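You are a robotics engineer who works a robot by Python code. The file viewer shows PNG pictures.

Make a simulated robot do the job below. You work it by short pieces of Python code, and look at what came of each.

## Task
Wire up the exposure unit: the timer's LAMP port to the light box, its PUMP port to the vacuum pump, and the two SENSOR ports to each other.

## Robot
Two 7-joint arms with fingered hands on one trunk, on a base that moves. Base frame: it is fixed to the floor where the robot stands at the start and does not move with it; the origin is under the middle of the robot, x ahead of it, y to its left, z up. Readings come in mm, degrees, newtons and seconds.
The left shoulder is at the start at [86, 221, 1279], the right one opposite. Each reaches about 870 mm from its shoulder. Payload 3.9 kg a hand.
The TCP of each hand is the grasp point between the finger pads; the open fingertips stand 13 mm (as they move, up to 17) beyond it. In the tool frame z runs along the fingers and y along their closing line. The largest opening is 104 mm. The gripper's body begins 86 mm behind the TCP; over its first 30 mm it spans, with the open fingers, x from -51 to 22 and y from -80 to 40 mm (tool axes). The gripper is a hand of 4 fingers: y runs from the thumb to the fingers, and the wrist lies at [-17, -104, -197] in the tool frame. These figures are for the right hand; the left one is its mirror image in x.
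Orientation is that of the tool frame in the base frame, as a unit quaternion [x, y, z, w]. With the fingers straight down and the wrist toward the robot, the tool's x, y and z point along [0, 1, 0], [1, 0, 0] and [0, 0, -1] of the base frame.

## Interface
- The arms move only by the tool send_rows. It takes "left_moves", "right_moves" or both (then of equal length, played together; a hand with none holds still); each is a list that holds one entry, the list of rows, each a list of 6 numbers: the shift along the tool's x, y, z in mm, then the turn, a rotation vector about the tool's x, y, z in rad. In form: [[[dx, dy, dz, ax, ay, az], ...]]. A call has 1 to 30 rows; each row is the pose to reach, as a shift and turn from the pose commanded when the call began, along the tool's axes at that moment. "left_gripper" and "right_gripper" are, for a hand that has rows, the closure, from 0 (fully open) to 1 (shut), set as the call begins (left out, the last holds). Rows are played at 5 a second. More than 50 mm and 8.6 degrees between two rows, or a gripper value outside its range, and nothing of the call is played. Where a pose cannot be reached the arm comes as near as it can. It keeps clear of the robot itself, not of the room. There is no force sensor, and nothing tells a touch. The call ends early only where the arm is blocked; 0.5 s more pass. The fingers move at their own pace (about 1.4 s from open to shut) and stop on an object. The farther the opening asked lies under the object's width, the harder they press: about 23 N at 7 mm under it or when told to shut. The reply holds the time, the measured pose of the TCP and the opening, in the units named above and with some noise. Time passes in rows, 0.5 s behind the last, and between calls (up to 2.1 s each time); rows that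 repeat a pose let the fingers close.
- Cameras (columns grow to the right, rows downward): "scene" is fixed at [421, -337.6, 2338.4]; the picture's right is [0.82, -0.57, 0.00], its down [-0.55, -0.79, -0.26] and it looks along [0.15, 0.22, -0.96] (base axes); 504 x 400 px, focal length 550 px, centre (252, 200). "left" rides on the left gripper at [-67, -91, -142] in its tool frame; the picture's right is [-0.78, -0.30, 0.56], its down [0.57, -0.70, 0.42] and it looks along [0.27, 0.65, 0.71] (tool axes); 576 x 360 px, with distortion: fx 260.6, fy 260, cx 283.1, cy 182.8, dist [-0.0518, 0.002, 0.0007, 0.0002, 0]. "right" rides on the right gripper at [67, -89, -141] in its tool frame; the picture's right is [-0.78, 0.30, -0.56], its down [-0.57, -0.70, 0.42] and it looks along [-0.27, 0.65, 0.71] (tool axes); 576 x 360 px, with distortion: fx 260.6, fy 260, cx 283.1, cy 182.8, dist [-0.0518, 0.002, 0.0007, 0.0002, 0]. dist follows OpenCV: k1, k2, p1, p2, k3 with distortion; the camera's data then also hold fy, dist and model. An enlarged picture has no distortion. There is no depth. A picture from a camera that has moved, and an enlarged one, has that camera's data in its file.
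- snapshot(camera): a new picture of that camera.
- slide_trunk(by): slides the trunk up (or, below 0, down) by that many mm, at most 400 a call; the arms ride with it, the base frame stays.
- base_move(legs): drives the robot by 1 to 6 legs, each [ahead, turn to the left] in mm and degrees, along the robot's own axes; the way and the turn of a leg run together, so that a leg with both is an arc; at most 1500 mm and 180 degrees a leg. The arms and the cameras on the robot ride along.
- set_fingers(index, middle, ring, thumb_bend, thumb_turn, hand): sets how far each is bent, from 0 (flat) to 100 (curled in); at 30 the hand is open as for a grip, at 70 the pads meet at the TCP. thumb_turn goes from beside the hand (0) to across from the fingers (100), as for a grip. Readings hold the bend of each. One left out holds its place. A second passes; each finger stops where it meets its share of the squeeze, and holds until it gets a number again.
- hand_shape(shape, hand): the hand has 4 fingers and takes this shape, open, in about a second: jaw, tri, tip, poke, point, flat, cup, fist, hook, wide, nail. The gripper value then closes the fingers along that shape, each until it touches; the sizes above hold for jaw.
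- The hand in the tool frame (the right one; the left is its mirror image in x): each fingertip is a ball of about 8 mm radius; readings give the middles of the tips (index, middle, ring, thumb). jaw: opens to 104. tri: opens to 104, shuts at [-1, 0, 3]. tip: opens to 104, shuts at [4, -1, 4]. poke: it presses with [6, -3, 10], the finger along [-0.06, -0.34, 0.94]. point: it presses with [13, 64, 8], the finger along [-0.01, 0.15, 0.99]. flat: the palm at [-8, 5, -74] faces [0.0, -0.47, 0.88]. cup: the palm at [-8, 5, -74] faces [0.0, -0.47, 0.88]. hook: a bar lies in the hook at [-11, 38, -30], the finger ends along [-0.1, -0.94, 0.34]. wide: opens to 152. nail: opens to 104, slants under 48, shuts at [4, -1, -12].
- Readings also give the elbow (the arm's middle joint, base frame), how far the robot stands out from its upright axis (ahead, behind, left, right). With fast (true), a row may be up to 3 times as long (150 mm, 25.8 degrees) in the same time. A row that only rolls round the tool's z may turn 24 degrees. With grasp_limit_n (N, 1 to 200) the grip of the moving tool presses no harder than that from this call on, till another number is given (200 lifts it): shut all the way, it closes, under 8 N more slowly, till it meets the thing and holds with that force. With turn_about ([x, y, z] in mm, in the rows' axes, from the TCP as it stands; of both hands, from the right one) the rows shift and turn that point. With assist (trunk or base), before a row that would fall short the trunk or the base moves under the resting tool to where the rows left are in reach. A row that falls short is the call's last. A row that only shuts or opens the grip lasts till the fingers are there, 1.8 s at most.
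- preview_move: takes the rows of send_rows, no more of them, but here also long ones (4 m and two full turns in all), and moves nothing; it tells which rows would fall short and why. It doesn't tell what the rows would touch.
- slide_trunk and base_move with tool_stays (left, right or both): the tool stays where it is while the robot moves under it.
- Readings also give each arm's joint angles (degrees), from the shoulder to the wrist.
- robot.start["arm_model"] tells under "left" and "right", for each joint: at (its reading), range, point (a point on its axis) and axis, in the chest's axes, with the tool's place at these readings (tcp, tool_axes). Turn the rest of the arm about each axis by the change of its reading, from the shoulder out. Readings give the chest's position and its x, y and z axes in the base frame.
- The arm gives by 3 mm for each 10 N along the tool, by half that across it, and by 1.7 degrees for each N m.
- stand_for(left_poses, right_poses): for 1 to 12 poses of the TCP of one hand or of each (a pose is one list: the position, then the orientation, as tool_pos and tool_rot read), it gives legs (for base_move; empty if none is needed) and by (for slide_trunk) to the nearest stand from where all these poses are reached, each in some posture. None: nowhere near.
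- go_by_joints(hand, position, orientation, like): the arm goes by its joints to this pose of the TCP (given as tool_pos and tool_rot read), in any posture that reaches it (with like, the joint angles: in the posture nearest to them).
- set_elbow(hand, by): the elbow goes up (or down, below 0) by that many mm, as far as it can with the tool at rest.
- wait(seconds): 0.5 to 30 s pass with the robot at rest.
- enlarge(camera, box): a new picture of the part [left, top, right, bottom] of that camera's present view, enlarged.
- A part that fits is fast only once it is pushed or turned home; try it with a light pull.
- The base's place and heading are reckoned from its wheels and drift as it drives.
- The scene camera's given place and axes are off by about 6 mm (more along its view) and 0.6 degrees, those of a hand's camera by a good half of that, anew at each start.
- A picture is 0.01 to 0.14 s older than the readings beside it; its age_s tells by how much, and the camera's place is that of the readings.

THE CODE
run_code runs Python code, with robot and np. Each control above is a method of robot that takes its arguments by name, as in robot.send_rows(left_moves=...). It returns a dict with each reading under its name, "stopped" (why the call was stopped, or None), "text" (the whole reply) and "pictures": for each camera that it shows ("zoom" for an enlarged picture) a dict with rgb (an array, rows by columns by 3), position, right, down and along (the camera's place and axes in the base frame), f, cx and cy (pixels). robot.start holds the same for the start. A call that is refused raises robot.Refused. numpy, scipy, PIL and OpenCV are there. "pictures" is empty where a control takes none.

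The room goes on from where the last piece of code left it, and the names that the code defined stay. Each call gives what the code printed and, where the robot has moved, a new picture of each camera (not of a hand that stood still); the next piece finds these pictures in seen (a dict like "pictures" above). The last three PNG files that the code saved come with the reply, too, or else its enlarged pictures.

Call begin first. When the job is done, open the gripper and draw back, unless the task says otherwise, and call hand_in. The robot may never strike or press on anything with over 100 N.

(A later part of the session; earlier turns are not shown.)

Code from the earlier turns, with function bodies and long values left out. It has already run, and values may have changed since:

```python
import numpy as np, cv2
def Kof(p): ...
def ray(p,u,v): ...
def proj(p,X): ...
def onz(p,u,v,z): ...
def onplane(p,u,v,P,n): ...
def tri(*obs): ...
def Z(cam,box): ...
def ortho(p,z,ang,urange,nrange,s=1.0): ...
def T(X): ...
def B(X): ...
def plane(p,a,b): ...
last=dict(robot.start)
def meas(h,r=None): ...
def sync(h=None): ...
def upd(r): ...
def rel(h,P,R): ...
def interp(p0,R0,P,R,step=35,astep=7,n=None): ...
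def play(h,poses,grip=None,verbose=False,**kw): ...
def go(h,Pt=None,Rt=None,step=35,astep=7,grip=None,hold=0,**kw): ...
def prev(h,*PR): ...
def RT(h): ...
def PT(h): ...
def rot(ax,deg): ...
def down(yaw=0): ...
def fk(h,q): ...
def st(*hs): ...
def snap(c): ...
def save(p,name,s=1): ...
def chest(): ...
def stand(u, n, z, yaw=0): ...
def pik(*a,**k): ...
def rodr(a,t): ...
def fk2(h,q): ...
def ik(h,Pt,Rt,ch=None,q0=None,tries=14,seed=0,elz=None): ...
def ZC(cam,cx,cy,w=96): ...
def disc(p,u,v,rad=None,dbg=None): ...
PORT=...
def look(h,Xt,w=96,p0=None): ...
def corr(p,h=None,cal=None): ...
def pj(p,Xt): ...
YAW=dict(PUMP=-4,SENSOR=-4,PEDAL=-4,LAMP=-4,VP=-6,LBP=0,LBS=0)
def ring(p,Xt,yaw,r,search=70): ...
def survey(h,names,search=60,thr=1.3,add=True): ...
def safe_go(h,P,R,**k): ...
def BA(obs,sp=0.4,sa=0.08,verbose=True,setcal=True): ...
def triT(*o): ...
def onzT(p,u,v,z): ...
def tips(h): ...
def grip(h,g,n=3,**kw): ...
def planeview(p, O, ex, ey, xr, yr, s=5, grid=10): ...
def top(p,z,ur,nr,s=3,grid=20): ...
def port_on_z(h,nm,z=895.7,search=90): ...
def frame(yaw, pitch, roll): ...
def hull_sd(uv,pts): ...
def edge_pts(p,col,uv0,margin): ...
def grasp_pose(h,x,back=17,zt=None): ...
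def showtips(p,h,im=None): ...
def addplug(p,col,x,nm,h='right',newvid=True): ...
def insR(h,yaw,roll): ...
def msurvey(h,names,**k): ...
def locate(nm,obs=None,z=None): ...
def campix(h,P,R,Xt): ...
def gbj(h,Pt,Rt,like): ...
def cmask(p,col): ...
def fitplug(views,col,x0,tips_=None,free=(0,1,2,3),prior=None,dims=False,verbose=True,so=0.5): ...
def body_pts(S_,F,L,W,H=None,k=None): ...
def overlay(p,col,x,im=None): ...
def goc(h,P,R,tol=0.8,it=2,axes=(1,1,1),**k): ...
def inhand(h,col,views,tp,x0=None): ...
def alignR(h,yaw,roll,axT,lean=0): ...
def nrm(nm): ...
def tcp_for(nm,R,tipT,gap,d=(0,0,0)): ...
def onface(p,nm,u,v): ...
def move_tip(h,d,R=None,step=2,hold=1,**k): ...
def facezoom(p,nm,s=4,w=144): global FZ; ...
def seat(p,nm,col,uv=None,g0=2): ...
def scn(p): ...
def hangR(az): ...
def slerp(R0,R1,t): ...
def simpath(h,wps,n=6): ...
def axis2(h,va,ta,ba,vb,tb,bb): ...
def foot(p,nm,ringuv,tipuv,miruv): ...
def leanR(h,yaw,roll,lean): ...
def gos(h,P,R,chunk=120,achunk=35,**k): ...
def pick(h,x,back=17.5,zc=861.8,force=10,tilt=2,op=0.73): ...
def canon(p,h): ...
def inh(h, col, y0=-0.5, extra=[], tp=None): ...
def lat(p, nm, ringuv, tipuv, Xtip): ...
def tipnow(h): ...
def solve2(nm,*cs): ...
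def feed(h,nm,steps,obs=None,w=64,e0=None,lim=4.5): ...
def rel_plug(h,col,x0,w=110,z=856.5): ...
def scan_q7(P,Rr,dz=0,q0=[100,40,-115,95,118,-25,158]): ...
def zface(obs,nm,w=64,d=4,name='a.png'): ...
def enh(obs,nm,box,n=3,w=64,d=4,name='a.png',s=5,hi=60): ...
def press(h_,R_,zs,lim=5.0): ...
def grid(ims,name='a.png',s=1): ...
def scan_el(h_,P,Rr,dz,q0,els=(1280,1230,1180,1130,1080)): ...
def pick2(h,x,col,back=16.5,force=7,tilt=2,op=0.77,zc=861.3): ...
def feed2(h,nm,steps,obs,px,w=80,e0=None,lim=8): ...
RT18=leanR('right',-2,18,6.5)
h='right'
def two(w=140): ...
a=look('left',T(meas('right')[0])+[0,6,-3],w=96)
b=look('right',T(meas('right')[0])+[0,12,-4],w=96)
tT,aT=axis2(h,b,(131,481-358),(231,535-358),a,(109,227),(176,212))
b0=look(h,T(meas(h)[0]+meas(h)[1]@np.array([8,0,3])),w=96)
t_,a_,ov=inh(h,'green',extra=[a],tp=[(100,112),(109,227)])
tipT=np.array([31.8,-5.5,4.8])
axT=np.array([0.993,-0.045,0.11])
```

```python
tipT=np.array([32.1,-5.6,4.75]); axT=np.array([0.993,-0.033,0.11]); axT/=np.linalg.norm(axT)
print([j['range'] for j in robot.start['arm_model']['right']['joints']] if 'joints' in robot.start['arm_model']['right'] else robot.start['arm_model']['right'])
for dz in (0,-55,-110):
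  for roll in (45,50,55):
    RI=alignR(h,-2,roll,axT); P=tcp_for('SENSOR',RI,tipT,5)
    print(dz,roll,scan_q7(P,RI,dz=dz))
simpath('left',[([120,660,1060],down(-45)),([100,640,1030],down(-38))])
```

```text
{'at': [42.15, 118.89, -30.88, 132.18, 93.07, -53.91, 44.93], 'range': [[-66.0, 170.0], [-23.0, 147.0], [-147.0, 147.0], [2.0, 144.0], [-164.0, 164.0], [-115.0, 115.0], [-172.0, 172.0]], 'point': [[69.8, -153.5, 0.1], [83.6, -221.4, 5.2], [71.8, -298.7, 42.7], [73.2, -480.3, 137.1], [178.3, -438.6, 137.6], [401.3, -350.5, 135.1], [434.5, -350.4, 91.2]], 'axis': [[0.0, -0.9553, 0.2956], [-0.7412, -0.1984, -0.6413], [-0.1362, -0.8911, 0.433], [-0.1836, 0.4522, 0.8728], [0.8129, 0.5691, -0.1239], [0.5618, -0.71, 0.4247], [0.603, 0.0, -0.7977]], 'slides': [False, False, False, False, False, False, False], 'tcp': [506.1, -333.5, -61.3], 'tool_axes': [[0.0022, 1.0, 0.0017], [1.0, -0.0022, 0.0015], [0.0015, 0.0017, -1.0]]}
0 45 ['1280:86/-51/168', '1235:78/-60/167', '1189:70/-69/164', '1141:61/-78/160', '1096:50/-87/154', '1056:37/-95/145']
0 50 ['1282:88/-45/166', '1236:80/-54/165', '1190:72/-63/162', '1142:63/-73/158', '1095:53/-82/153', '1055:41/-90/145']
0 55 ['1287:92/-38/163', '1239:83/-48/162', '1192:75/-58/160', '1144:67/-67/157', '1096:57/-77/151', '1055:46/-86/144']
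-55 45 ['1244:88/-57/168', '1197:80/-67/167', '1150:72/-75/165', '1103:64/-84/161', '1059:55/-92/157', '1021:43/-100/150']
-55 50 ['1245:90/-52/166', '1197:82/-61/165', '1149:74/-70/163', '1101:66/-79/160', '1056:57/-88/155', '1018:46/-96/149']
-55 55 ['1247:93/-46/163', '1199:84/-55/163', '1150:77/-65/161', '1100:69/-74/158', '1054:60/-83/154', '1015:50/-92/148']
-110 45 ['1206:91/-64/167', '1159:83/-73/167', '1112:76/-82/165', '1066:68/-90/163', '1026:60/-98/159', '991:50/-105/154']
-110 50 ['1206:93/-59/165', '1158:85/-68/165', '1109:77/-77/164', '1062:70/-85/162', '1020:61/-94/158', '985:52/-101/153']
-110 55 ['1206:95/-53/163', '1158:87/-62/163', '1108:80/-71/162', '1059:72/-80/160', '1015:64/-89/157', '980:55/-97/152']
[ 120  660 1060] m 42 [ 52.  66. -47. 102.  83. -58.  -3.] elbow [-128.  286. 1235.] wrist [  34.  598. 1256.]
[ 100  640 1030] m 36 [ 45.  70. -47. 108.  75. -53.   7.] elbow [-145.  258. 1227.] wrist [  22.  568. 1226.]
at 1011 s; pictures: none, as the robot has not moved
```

```python
go('left',[260,715,1060],down(-50)); go('left',[120,660,1060],down(-45)); st('left')
RT45=alignR(h,-2,40,axT)
simpath(h,[([480,660,1060],RT18),([480,600,1070],RT45)])
gos(h,[480,660,1060],RT18,step=20); gos(h,[480,600,1070],RT45,step=20); tips(h)
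pl=snap('left'); pr=snap('right'); ps=snap('scene')
save(np.vstack([pl['rgb'],pr['rgb']]),'b.png',1); save(ZC('scene',285,220,170),'c.png',2)
```

```text
left tcp [ 117.2  657.1 1057.7] err [-2.8 -2.9 -2.3] aerr 0.1 w 28.0 elbow [-122.9  281.6 1202.9] wrist [  31.6  595.7 1256.1] q [45.8, 61.1, -38.0, 102.6, 78.4, -63.4, -4.2]
chest [ 324.7   34.9 1274. ] t 1013.5
[ 480  660 1060] m 15 [ 94.  56. -94.  99.  88. -88. 157.] elbow [ 680.  377. 1356.] wrist [ 439.  622. 1276.]
[ 480  600 1070] m 16 [ 83.  76. -82. 117.  95. -75. 156.] elbow [ 762.  311. 1344.] wrist [ 523.  564. 1286.]
elbow [ 690.7  373.7 1237.9]
right tcp [ 482.9  662.6 1061.8] err [2.9 2.6 1.8] aerr 0.4 w 8.9 elbow [ 679.1  370.8 1208.9] wrist [ 442.4  623.3 1277.1] q [60.7, 44.9, -50.8, 96.2, 59.4, -113.8, 149.0]
chest [ 326.3   34.7 1271.3] t 1015.3
right tcp [ 481.2  601.7 1071.3] err [1.2 1.7 1.3] aerr 0.3 w 8.9 elbow [ 756.4  310.6 1208.4] wrist [ 524.5  565.2 1287.6] q [48.4, 61.5, -38.8, 115.0, 78.5, -99.0, 154.8]
chest [ 324.2   34.9 1270.2] t 1016.7
tri 8.9 [68.0, 68.0, 100.0, 65.0, 100.0] [[8.3, 9.8, 4.7], [-10.6, 11.3, 3.1], [-30.2, -3.5, -64.5], [-0.3, -13.4, 3.3]]
at 1017 s; pictures: scene, right, left, b.png, c.png
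```

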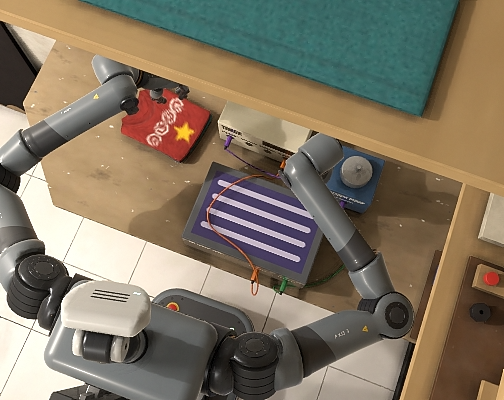

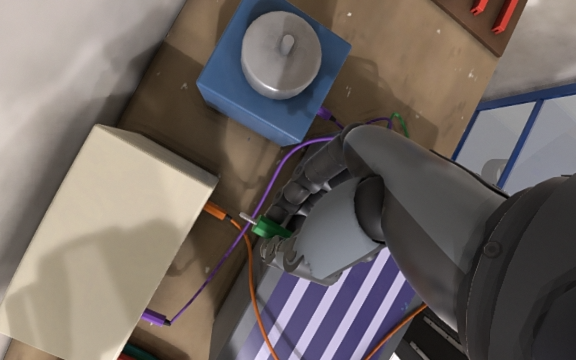

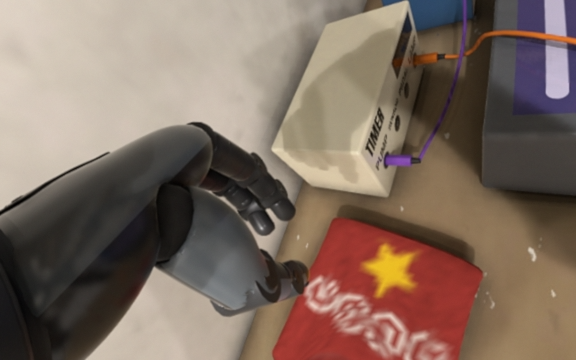

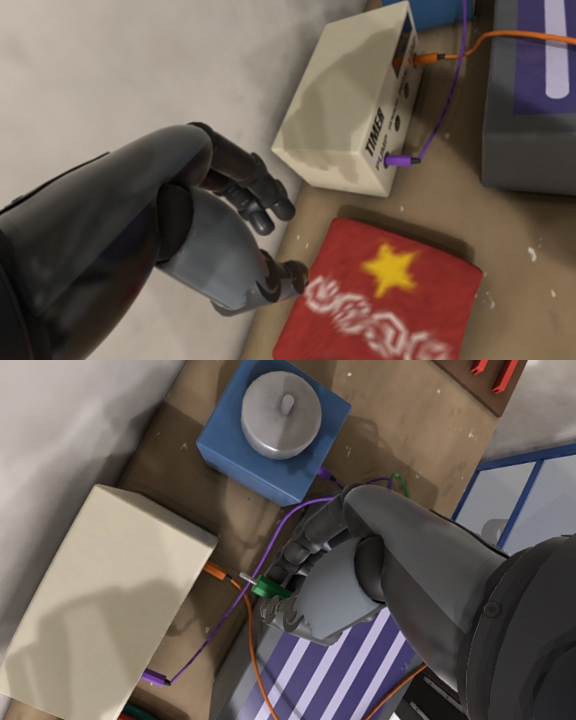

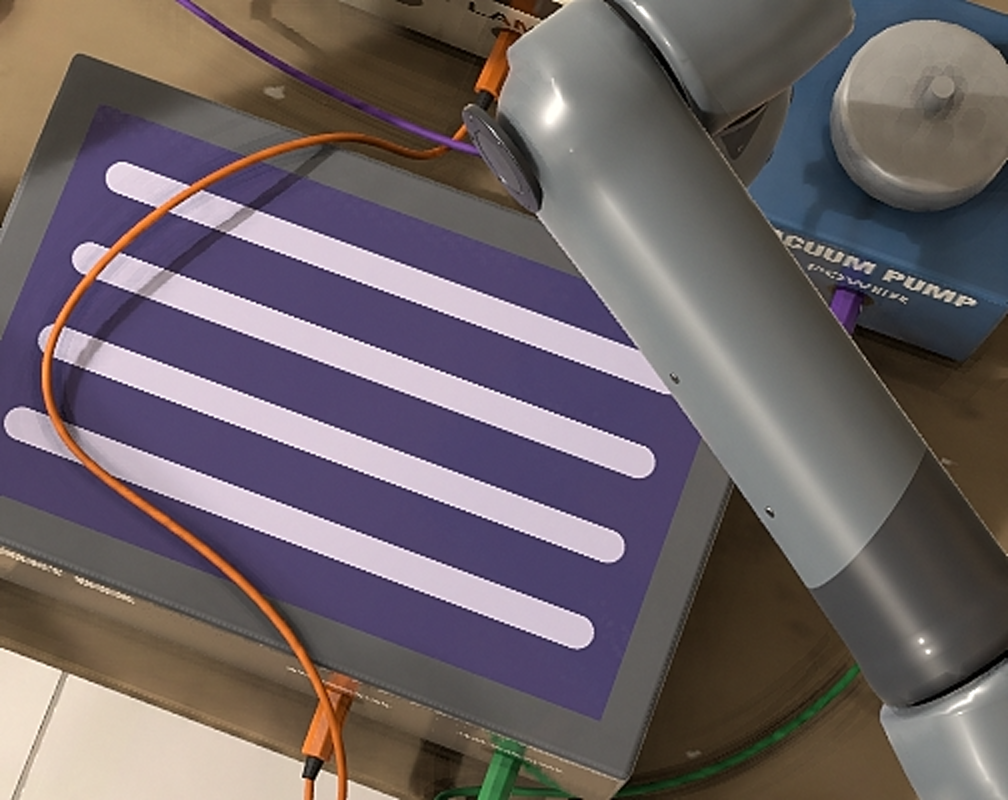

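```python
z1=ZC('right',380,130,120); save(z1,'a.png',2)
z2=ZC('scene',335,235,110); save(z2,'b.png',2)
```

```text
at 1017 s; pictures: a.png, b.png
```

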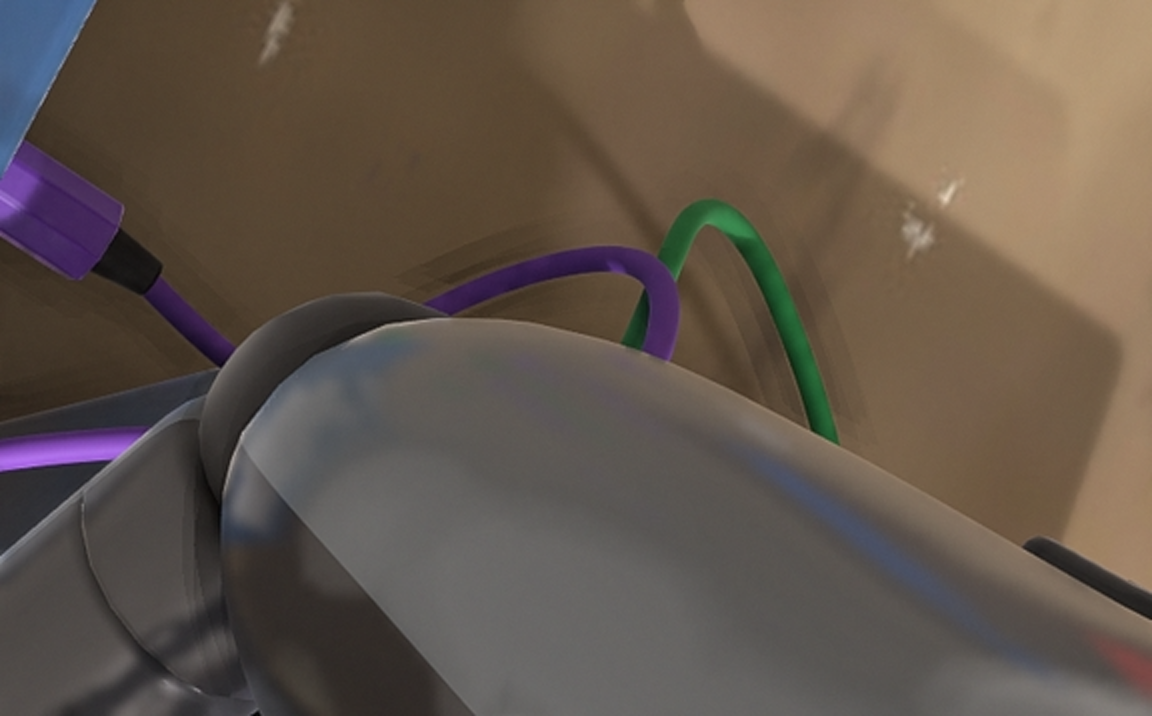

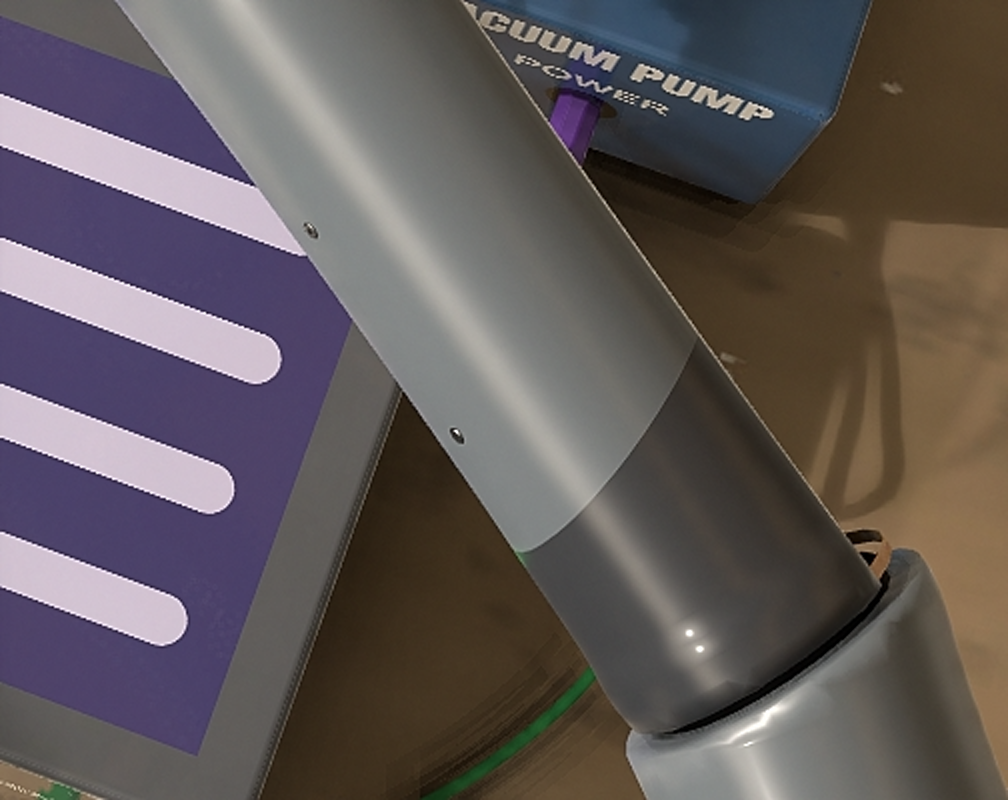

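```python
simpath('left',[([200,600,1100],down(-60)),([300,490,1090],down(-75))])
go('left',[200,600,1100],down(-60)); go('left',[300,490,1090],down(-75)); st('left')
pl=snap('left'); save(pl,'a.png',2)
z=look('left',np.array([620,500,970]),w=200)
if z: save(z,'b.png',2)
```

```text
[ 200  600 1100] m 30 [ 57.  66. -47. 114.  89. -62.  -5.] elbow [-125.  296. 1248.] wrist [ 101.  562. 1297.]
[ 300  490 1090] m 14 [ 58.  61. -51. 130.  85. -62.   1.] elbow [-110.  310. 1234.] wrist [ 195.  479. 1287.]
left tcp [ 298.2  487.  1089. ] err [-1.8 -3.  -1. ] aerr 0.2 w 28.0 elbow [-100.7  306.6 1194.5] wrist [ 193.1  475.9 1286.1] q [49.5, 55.9, -42.9, 130.5, 80.3, -69.3, 0.4]
chest [ 325.4   33.6 1271.6] t 1019.4
at 1019 s; pictures: scene, left, a.png, b.png
```

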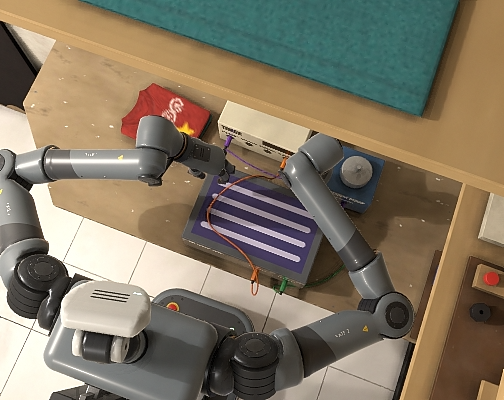

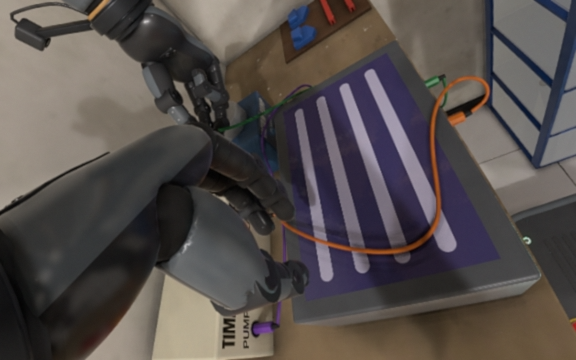

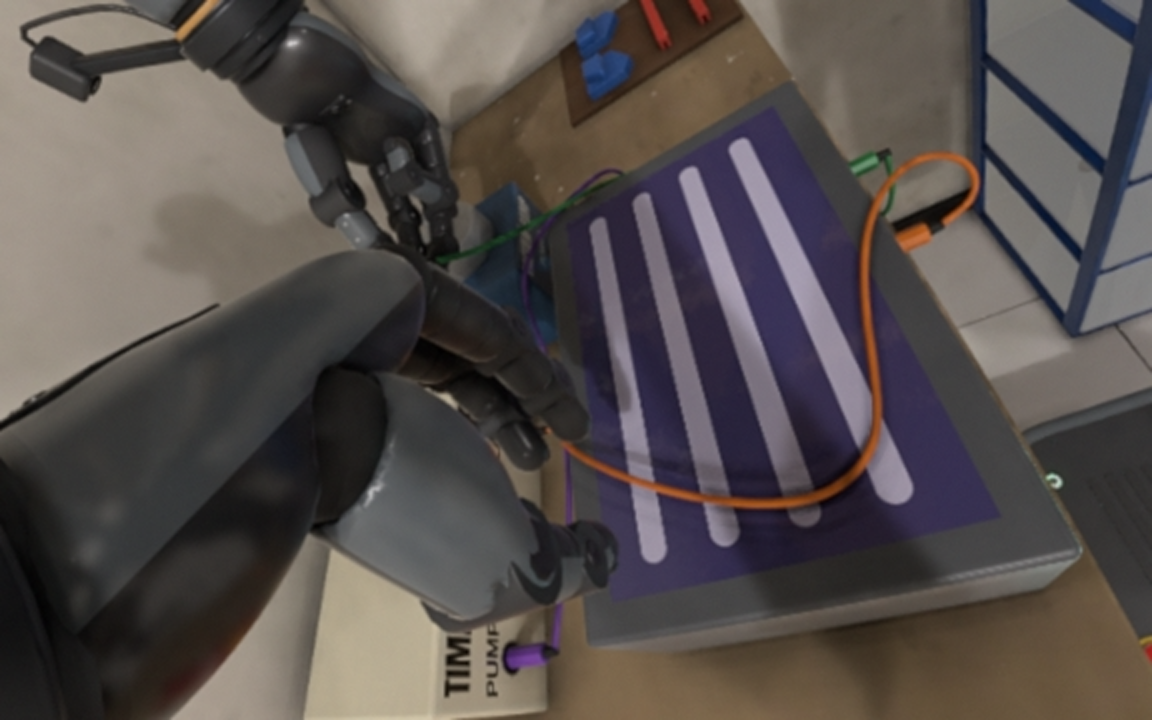

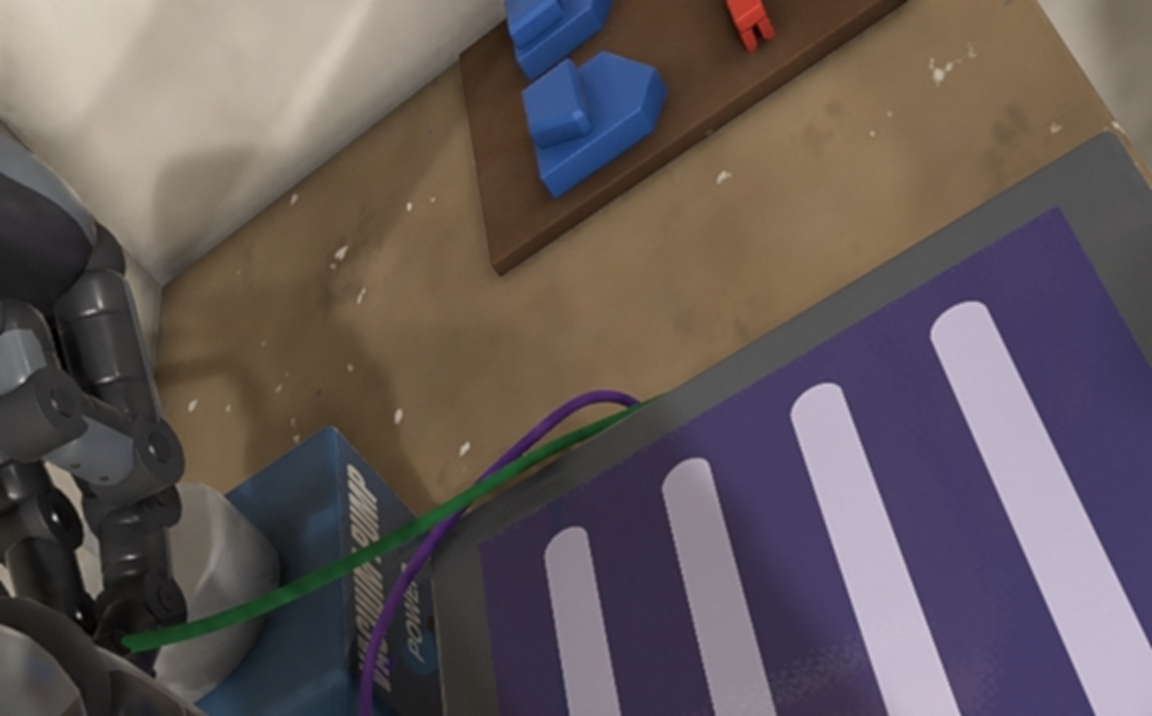

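```python
z=ZC('left',300,94,60); save(z,'a.png',2)
zl=ZC('left',280,105,120); save(zl,'b.png',2)
pr=snap('right'); print(T(corr(pr,'right')['position']), T(corr(pl,'left')['position']))
```

```text
[ 510.1  654.8 1248.8] [ 234.9  401.9 1226.8]
at 1019 s; pictures: a.png, b.png
```

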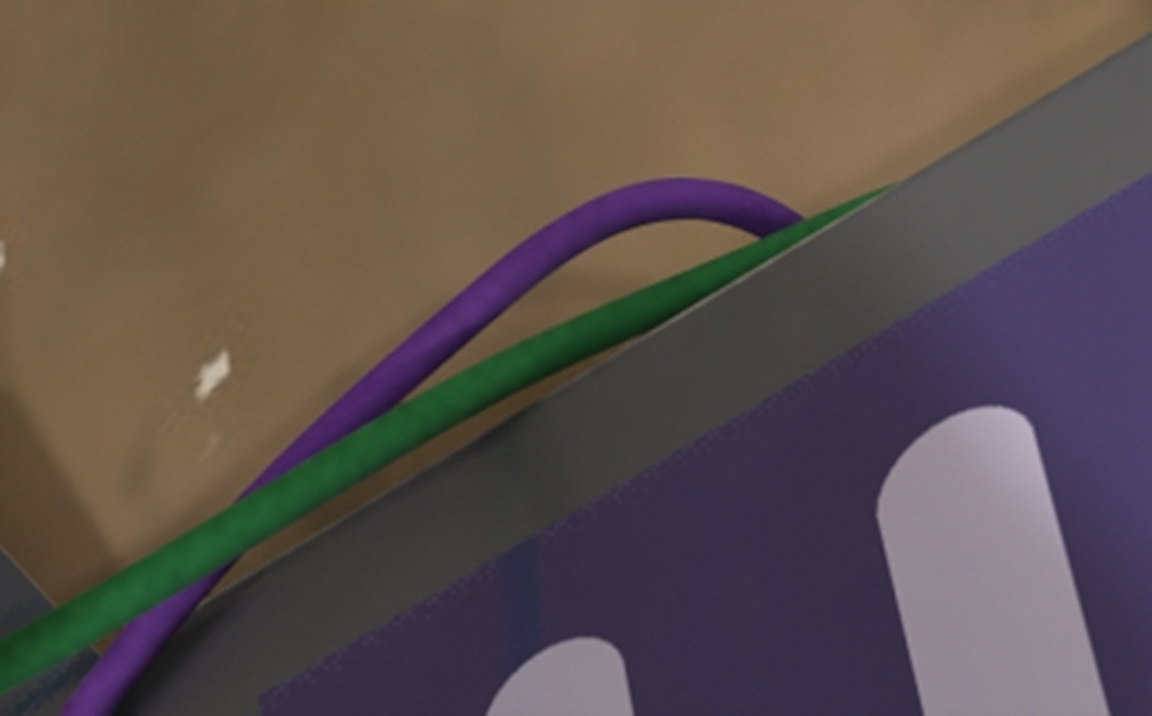

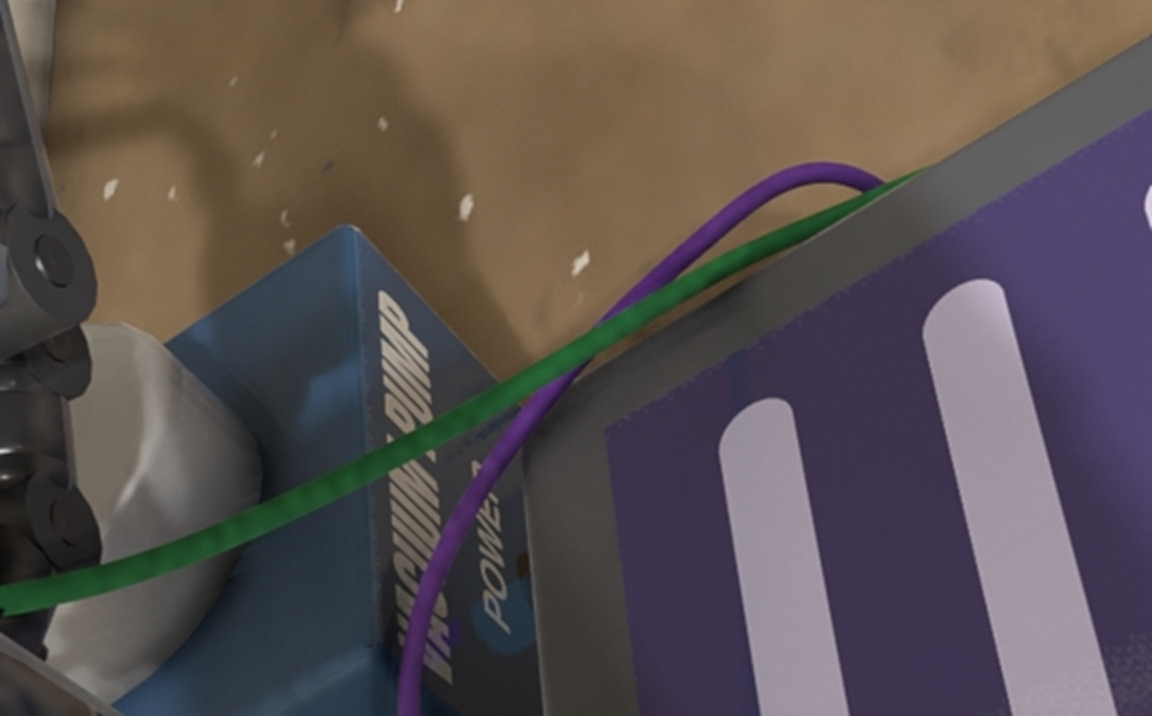

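```python
go('left',[200,560,1100],down(-60)); go('left',[110,620,1060],down(-45)); st('left')
RI=alignR(h,-2,50,axT); RD=rot('z',4)@RI
print(T(meas(h)[0])-PT(h))
gos(h,[420,590,1085],slerp(RT45,RD,0.5),step=15); tips(h)
gos(h,[370,600,1085],RD,step=15); tips(h)
save(ZC('scene',285,235,170),'c.png',2)
```

```text
left tcp [ 107.8  618.7 1059. ] err [-2.2 -1.3 -1. ] aerr 0.4 w 28.0 elbow [-144.5  248.6 1210.7] wrist [  22.5  555.4 1254.2] q [39.3, 67.5, -34.4, 112.0, 79.3, -61.9, -1.1]
chest [ 325.    33.7 1271.6] t 1022.2
[1.  1.3 2.1]
right tcp [ 420.2  590.5 1087.5] err [0.2 0.5 2.5] aerr 0.5 w 9.2 elbow [ 738.2  329.6 1204.2] wrist [ 484.5  555.1 1297.5] q [50.5, 55.9, -39.0, 116.5, 79.2, -98.5, 159.6]
chest [ 325.7   34.4 1271.7] t 1023.6
tri 9.2 [67.0, 68.0, 100.0, 65.0, 100.0] [[8.5, 11.4, 4.8], [-10.6, 11.3, 3.1], [-30.2, -3.5, -64.5], [1.1, -14.0, 1.6]]
right tcp [ 371.8  603.5 1086.9] err [1.8 3.5 1.9] aerr 0.6 w 8.9 elbow [ 711.8  348.  1190.2] wrist [ 454.9  569.3 1290.4] q [52.7, 49.3, -40.6, 112.0, 78.3, -95.2, 158.8]
chest [ 325.7   34.5 1271.7] t 1024.8
tri 8.9 [68.0, 68.0, 100.0, 65.0, 100.0] [[8.5, 11.4, 4.8], [-10.8, 10.9, 3.7], [-30.2, -3.5, -64.5], [0.3, -13.8, 2.2]]
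at 1025 s; pictures: scene, right, left, c.png
```

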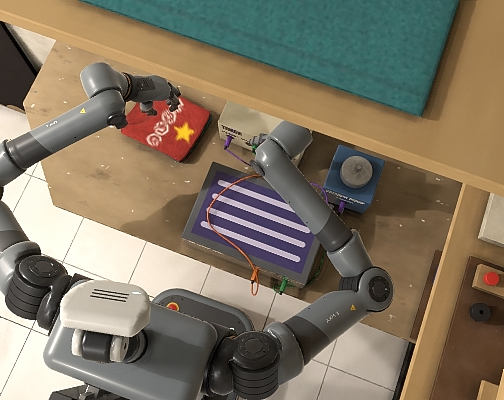

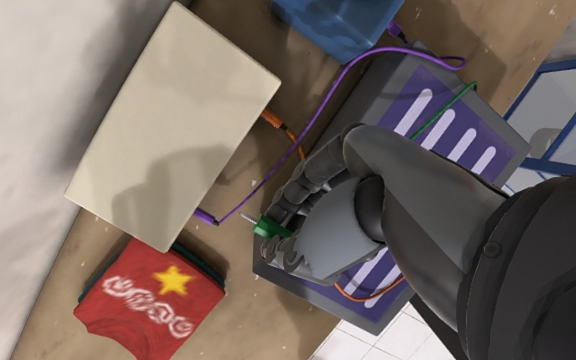

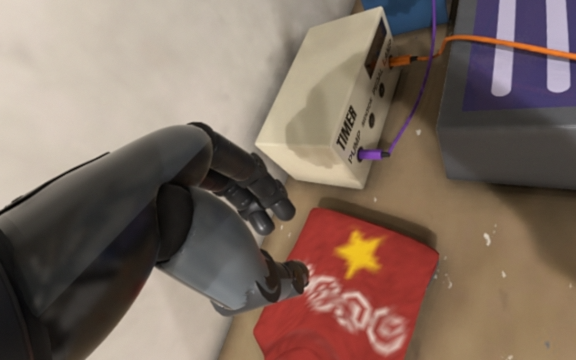

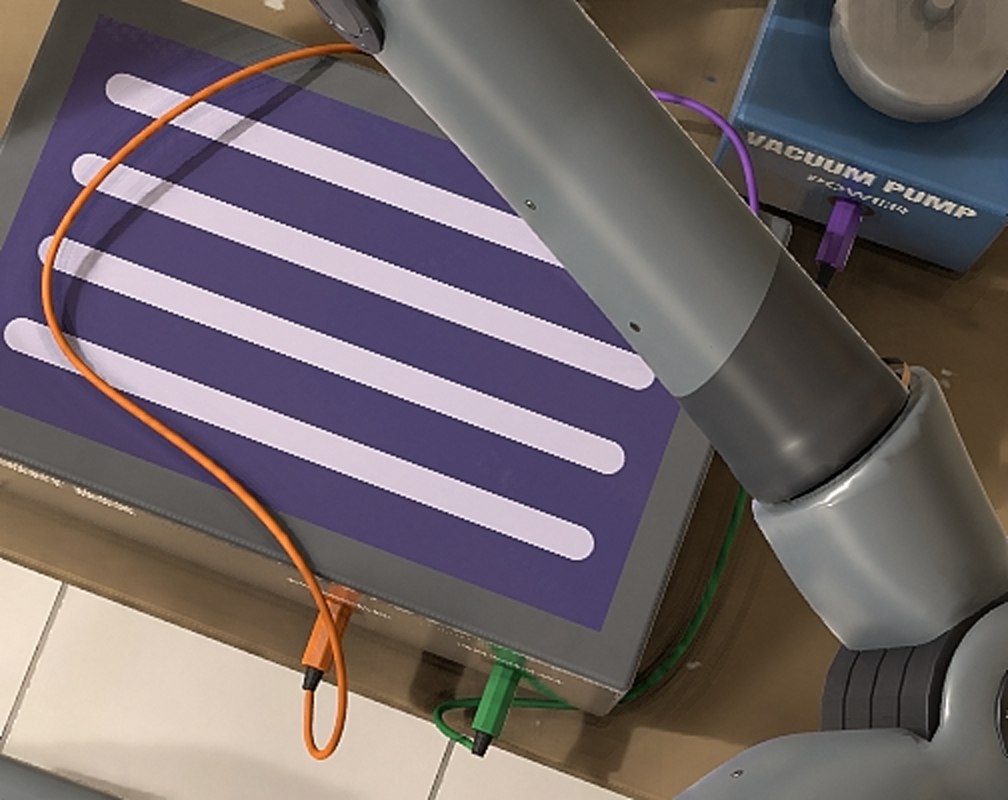

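```python
go('left',[100,640,1010],down(-38)); go('left',[100,640,975],down(-38),step=15); st('left')
P1=tcp_for('SENSOR',RI,tipT,6); print(P1)
gos(h,[P1[0],P1[1],1040],RD,step=15); tips(h)
pl=snap('left'); pr=snap('right')
z=zface('left','SENSOR',w=100)
save(ZC('scene',285,235,170),'c.png',2)
```

```text
left tcp [ 99.2 638.9 973.7] err [-0.8 -1.1 -1.3] aerr 0.3 w 28.0 elbow [-132.2  247.7 1176.9] wrist [  20.6  565.6 1170.4] q [35.3, 62.0, -41.3, 105.4, 67.0, -53.4, 3.6]
chest [ 324.3   34.1 1274.5] t 1026.6
[330.5 624.8 899. ]
right tcp [ 332.8  627.  1040.4] err [2.4 2.2 0.4] aerr 0.5 w 9.3 elbow [ 675.2  363.6 1177.2] wrist [ 415.4  593.2 1246.5] q [54.4, 41.3, -47.2, 102.8, 71.9, -90.7, 157.4]
chest [ 324.9   33.9 1274.5] t 1028.0
tri 9.3 [67.0, 67.0, 100.0, 65.0, 100.0] [[8.5, 11.4, 4.8], [-11.2, 12.0, 3.4], [-30.2, -3.5, -64.5], [-0.5, -13.3, 1.9]]
at 1028 s; pictures: scene, right, left, a.png, c.png
```

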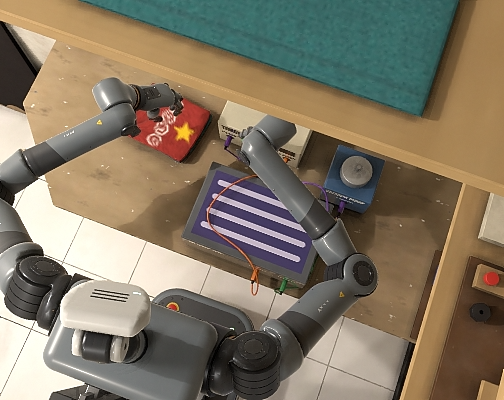

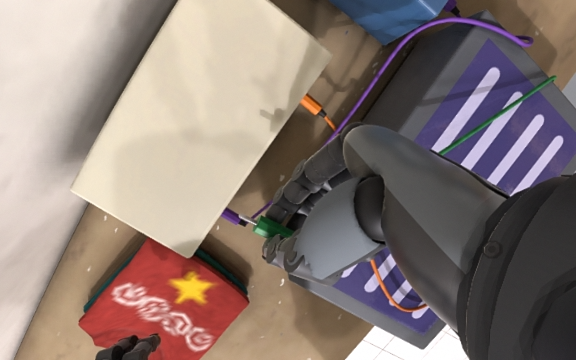

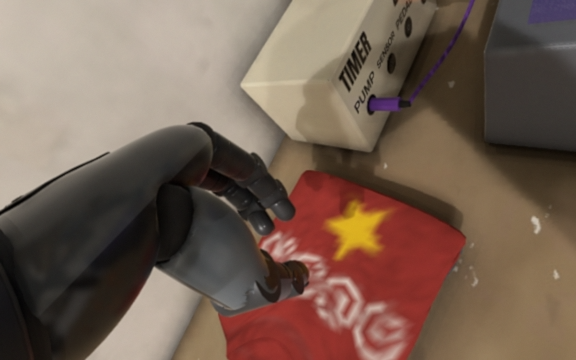

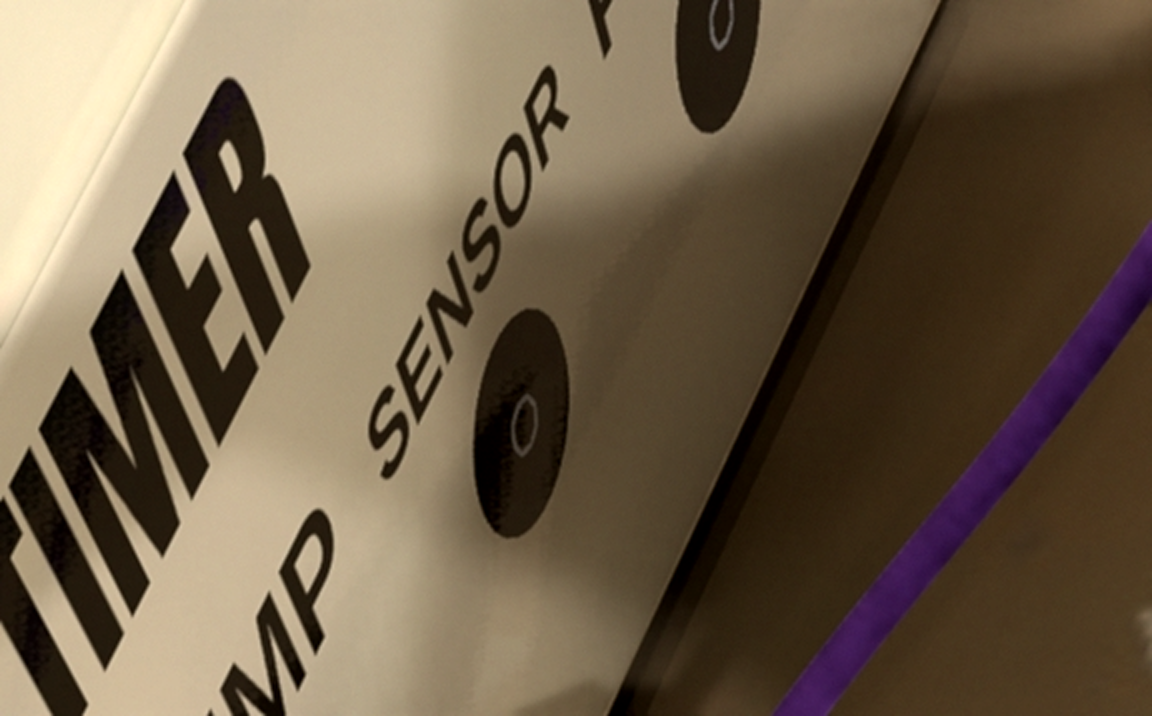

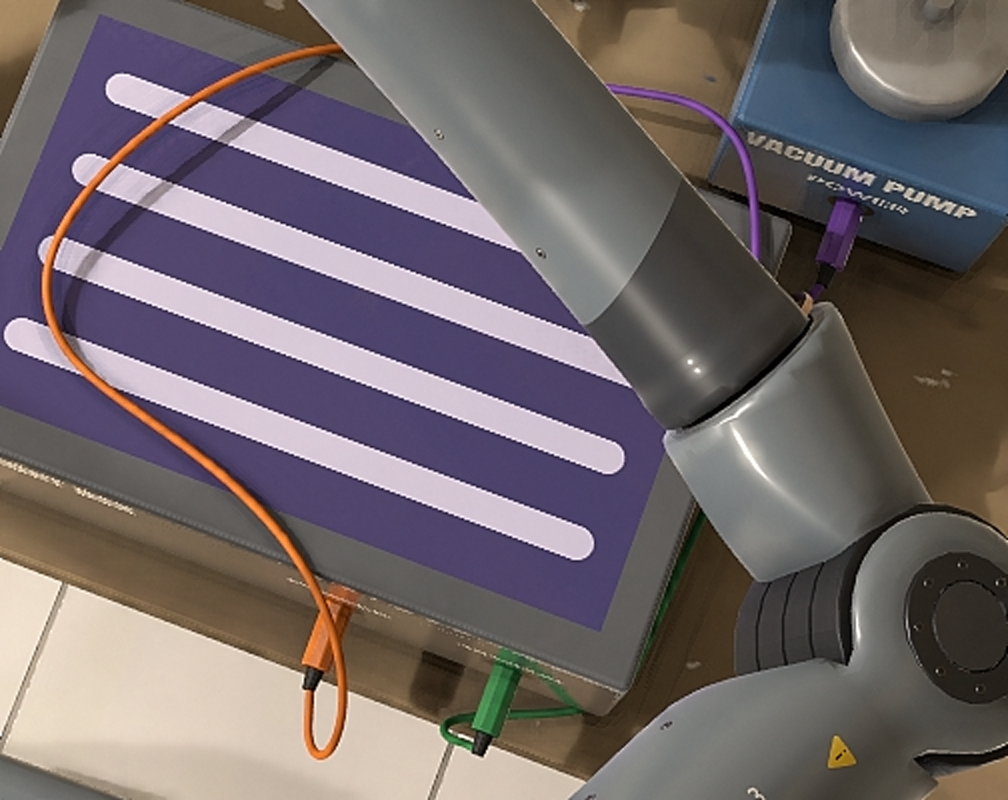

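```python
for P,yaw,roll in [((330,480,1080),15,50),((330,400,1080),25,50),((310,320,1080),35,50),((300,280,1080),40,50),((260,320,1080),40,50),((310,320,1080),20,50),((310,320,1080),50,50)]:
    Rr=alignR(h,yaw,roll,axT)
    print(P,yaw,roll,scan_el(h,np.array(P,float),Rr,0,last['right_joint angles'],els=(1200,1150)))
print({k:v for k,v in last.items() if 'stand' in k or 'out' in k})
```

```text
(330, 480, 1080) 15 50 ['m8 e[737, 333, 1220] q[55, 58, -49, 133, 84, -88, 163]', 'm9 e[725, 329, 1183] q[48, 52, -43, 132, 80, -95, 163]']
(330, 400, 1080) 25 50 []
(310, 320, 1080) 35 50 []
(300, 280, 1080) 40 50 []
(260, 320, 1080) 40 50 []
(310, 320, 1080) 20 50 []
(310, 320, 1080) 50 50 []
{'stands out': [670.0, 235.0, 529.0, 431.0], "right joints allow a turn about the tool's z of": [30.0, -360.0], 'right hand out of reach, approached as far as the arm can': 'row 1', "left joints allow a turn about the tool's z of": [170.0, -110.0]}
at 1028 s; pictures: none, as the robot has not moved
```

```python
for P in [(340,480,1070),(330,400,1070),(320,340,1070),(320,290,1070)]:
  for yaw,roll in [(0,20),(15,10),(30,0),(15,-10),(45,0)]:
    Rr=alignR(h,yaw,roll,axT)
    print(P,yaw,roll,scan_el(h,np.array(P,float),Rr,0,last['right_joint angles'],els=(1220,)))
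```

```text
(340, 480, 1070) 0 20 []
(340, 480, 1070) 15 10 []
(340, 480, 1070) 30 0 ['m1 e[615, 410, 1316] q[89, 40, -83, 128, 76, -114, 169]']
(340, 480, 1070) 15 -10 []
(340, 480, 1070) 45 0 ['m1 e[641, 402, 1285] q[81, 43, -80, 133, 62, -114, 153]']
(330, 400, 1070) 0 20 []
(330, 400, 1070) 15 10 []
(330, 400, 1070) 30 0 []
(330, 400, 1070) 15 -10 []
(330, 400, 1070) 45 0 []
(320, 340, 1070) 0 20 []
(320, 340, 1070) 15 10 []
(320, 340, 1070) 30 0 []
(320, 340, 1070) 15 -10 []
(320, 340, 1070) 45 0 []
(320, 290, 1070) 0 20 []
(320, 290, 1070) 15 10 []
(320, 290, 1070) 30 0 []
(320, 290, 1070) 15 -10 []
(320, 290, 1070) 45 0 []
at 1028 s; pictures: none, as the robot has not moved
```

```python
def own(name=None):
    b=look(h,T(meas(h)[0]+meas(h)[1]@np.array([8,0,3])),w=96); return b
o0=own()
go('left',[60,660,1000],down(-38))
Rs=alignR(h,20,50,axT)
for P in [(340,560,1090),(320,500,1100),(280,480,1110),(250,480,1120)]:
    print(P,scan_el(h,np.array(P,float),Rs,0,last['right_joint angles'],els=(1200,)))
gos(h,[350,570,1090],alignR(h,12,52,axT),step=15)
gos(h,[320,500,1100],alignR(h,20,55,axT),step=12); tips(h)
o1=own(); save(np.vstack([o0['rgb'],o1['rgb']]),'a.png')
save(ZC('scene',285,245,150),'c.png',2)
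```

```text
(340, 560, 1090) ['m25 e[713, 357, 1232] q[61, 54, -50, 115, 88, -90, 147]']
(320, 500, 1100) ['m15 e[721, 350, 1232] q[60, 55, -49, 126, 89, -90, 157]']
(280, 480, 1110) ['m8 e[694, 370, 1233] q[64, 50, -51, 127, 88, -91, 163]']
(250, 480, 1120) ['m5 e[667, 385, 1235] q[67, 44, -52, 124, 87, -92, 166]']
right tcp [ 351.2  573.  1092. ] err [1.2 3.  2. ] aerr 0.7 w 9.2 elbow [ 709.3  347.  1190.1] wrist [ 444.6  553.7 1293.9] q [52.1, 49.3, -40.2, 115.2, 81.5, -94.7, 152.4]
chest [ 324.5   33.8 1274.5] t 1030.5
right tcp [ 321.   502.4 1101.9] err [1.  2.4 1.9] aerr 0.6 w 9.2 elbow [ 712.7  337.1 1181. ] wrist [ 425.2  501.6 1298.5] q [49.2, 49.5, -38.5, 125.8, 85.1, -94.9, 153.9]
chest [ 324.4   33.8 1274.5] t 1032.3
tri 9.2 [67.0, 68.0, 100.0, 65.0, 100.0] [[8.5, 11.4, 4.8], [-11.3, 11.0, 3.3], [-30.2, -3.5, -64.5], [1.4, -13.8, 1.6]]
at 1032 s; pictures: scene, right, left, a.png, c.png
```

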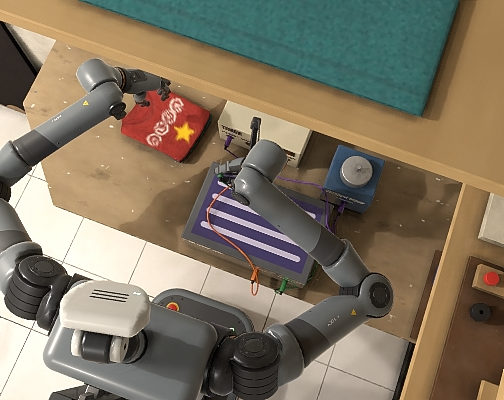

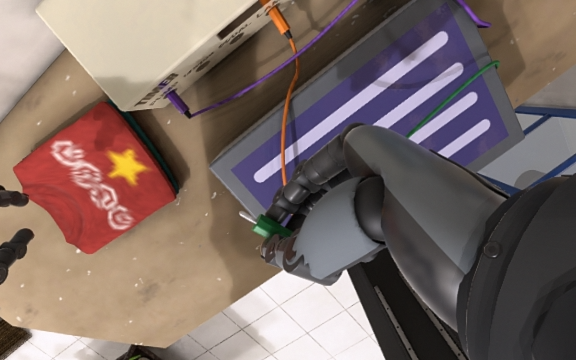

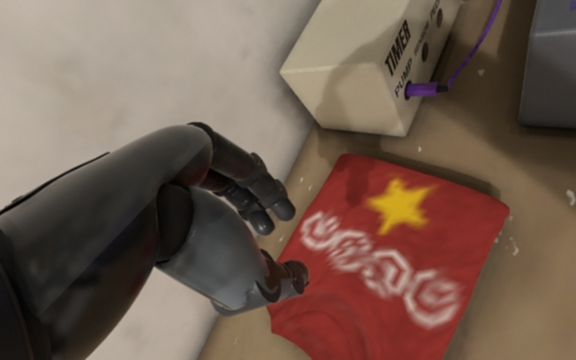

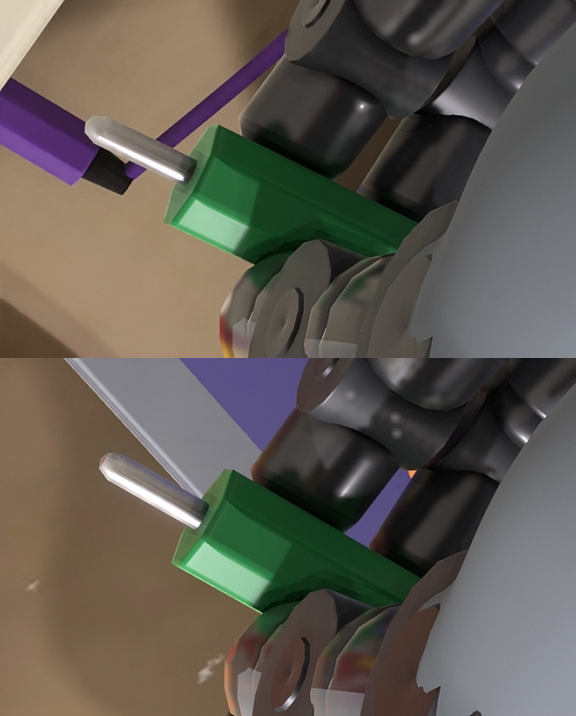

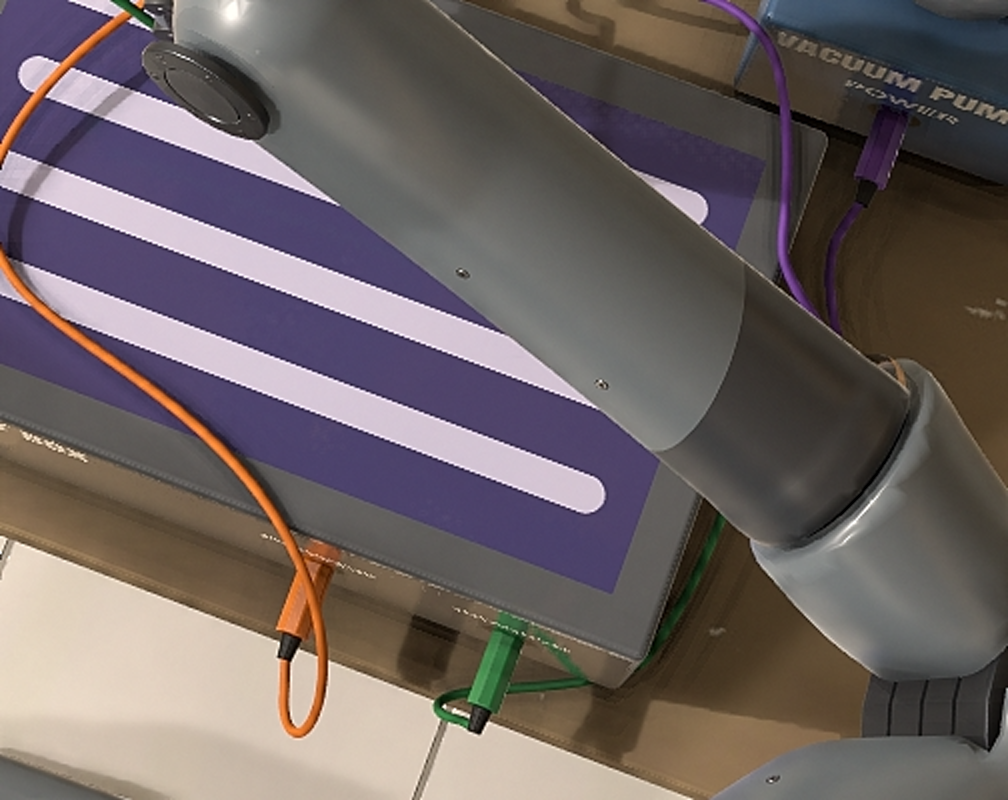

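```python
ims=[];sc=[]
for P,yaw in [((300,480,1125),26),((285,475,1150),28)]:
    gos(h,P,alignR(h,yaw,58,axT),step=8); tips(h)
    ims.append(own()['rgb']); sc.append(ZC('scene',300,265,90)['rgb'])
save(np.vstack(ims),'a.png'); save(np.hstack(sc),'c.png')
```

```text
right tcp [ 300.6  482.6 1125. ] err [0.6 2.6 0. ] aerr 0.5 w 9.2 elbow [ 701.6  349.7 1184.8] wrist [ 414.4  496.9 1318.2] q [51.3, 47.3, -36.5, 125.9, 90.2, -96.0, 151.6]
chest [ 324.7   34.  1274.5] t 1033.7
tri 9.2 [68.0, 67.0, 100.0, 65.0, 100.0] [[8.5, 11.4, 4.8], [-11.0, 11.9, 3.3], [-30.2, -3.5, -64.5], [0.2, -14.5, 1.9]]
right tcp [ 288.2  476.7 1150.8] err [3.2 1.7 0.8] aerr 0.3 w 9.9 elbow [ 693.2  359.2 1194.1] wrist [ 401.1  497.  1342.6] q [55.4, 45.2, -35.9, 124.4, 93.1, -98.3, 152.2]
chest [ 325.4   34.4 1274.2] t 1035.0
tri 9.9 [68.0, 66.0, 100.0, 65.0, 100.0] [[8.5, 11.4, 4.8], [-11.2, 13.2, 4.3], [-30.2, -3.5, -64.5], [-1.3, -12.4, 2.3]]
at 1035 s; pictures: scene, right, a.png, c.png
```

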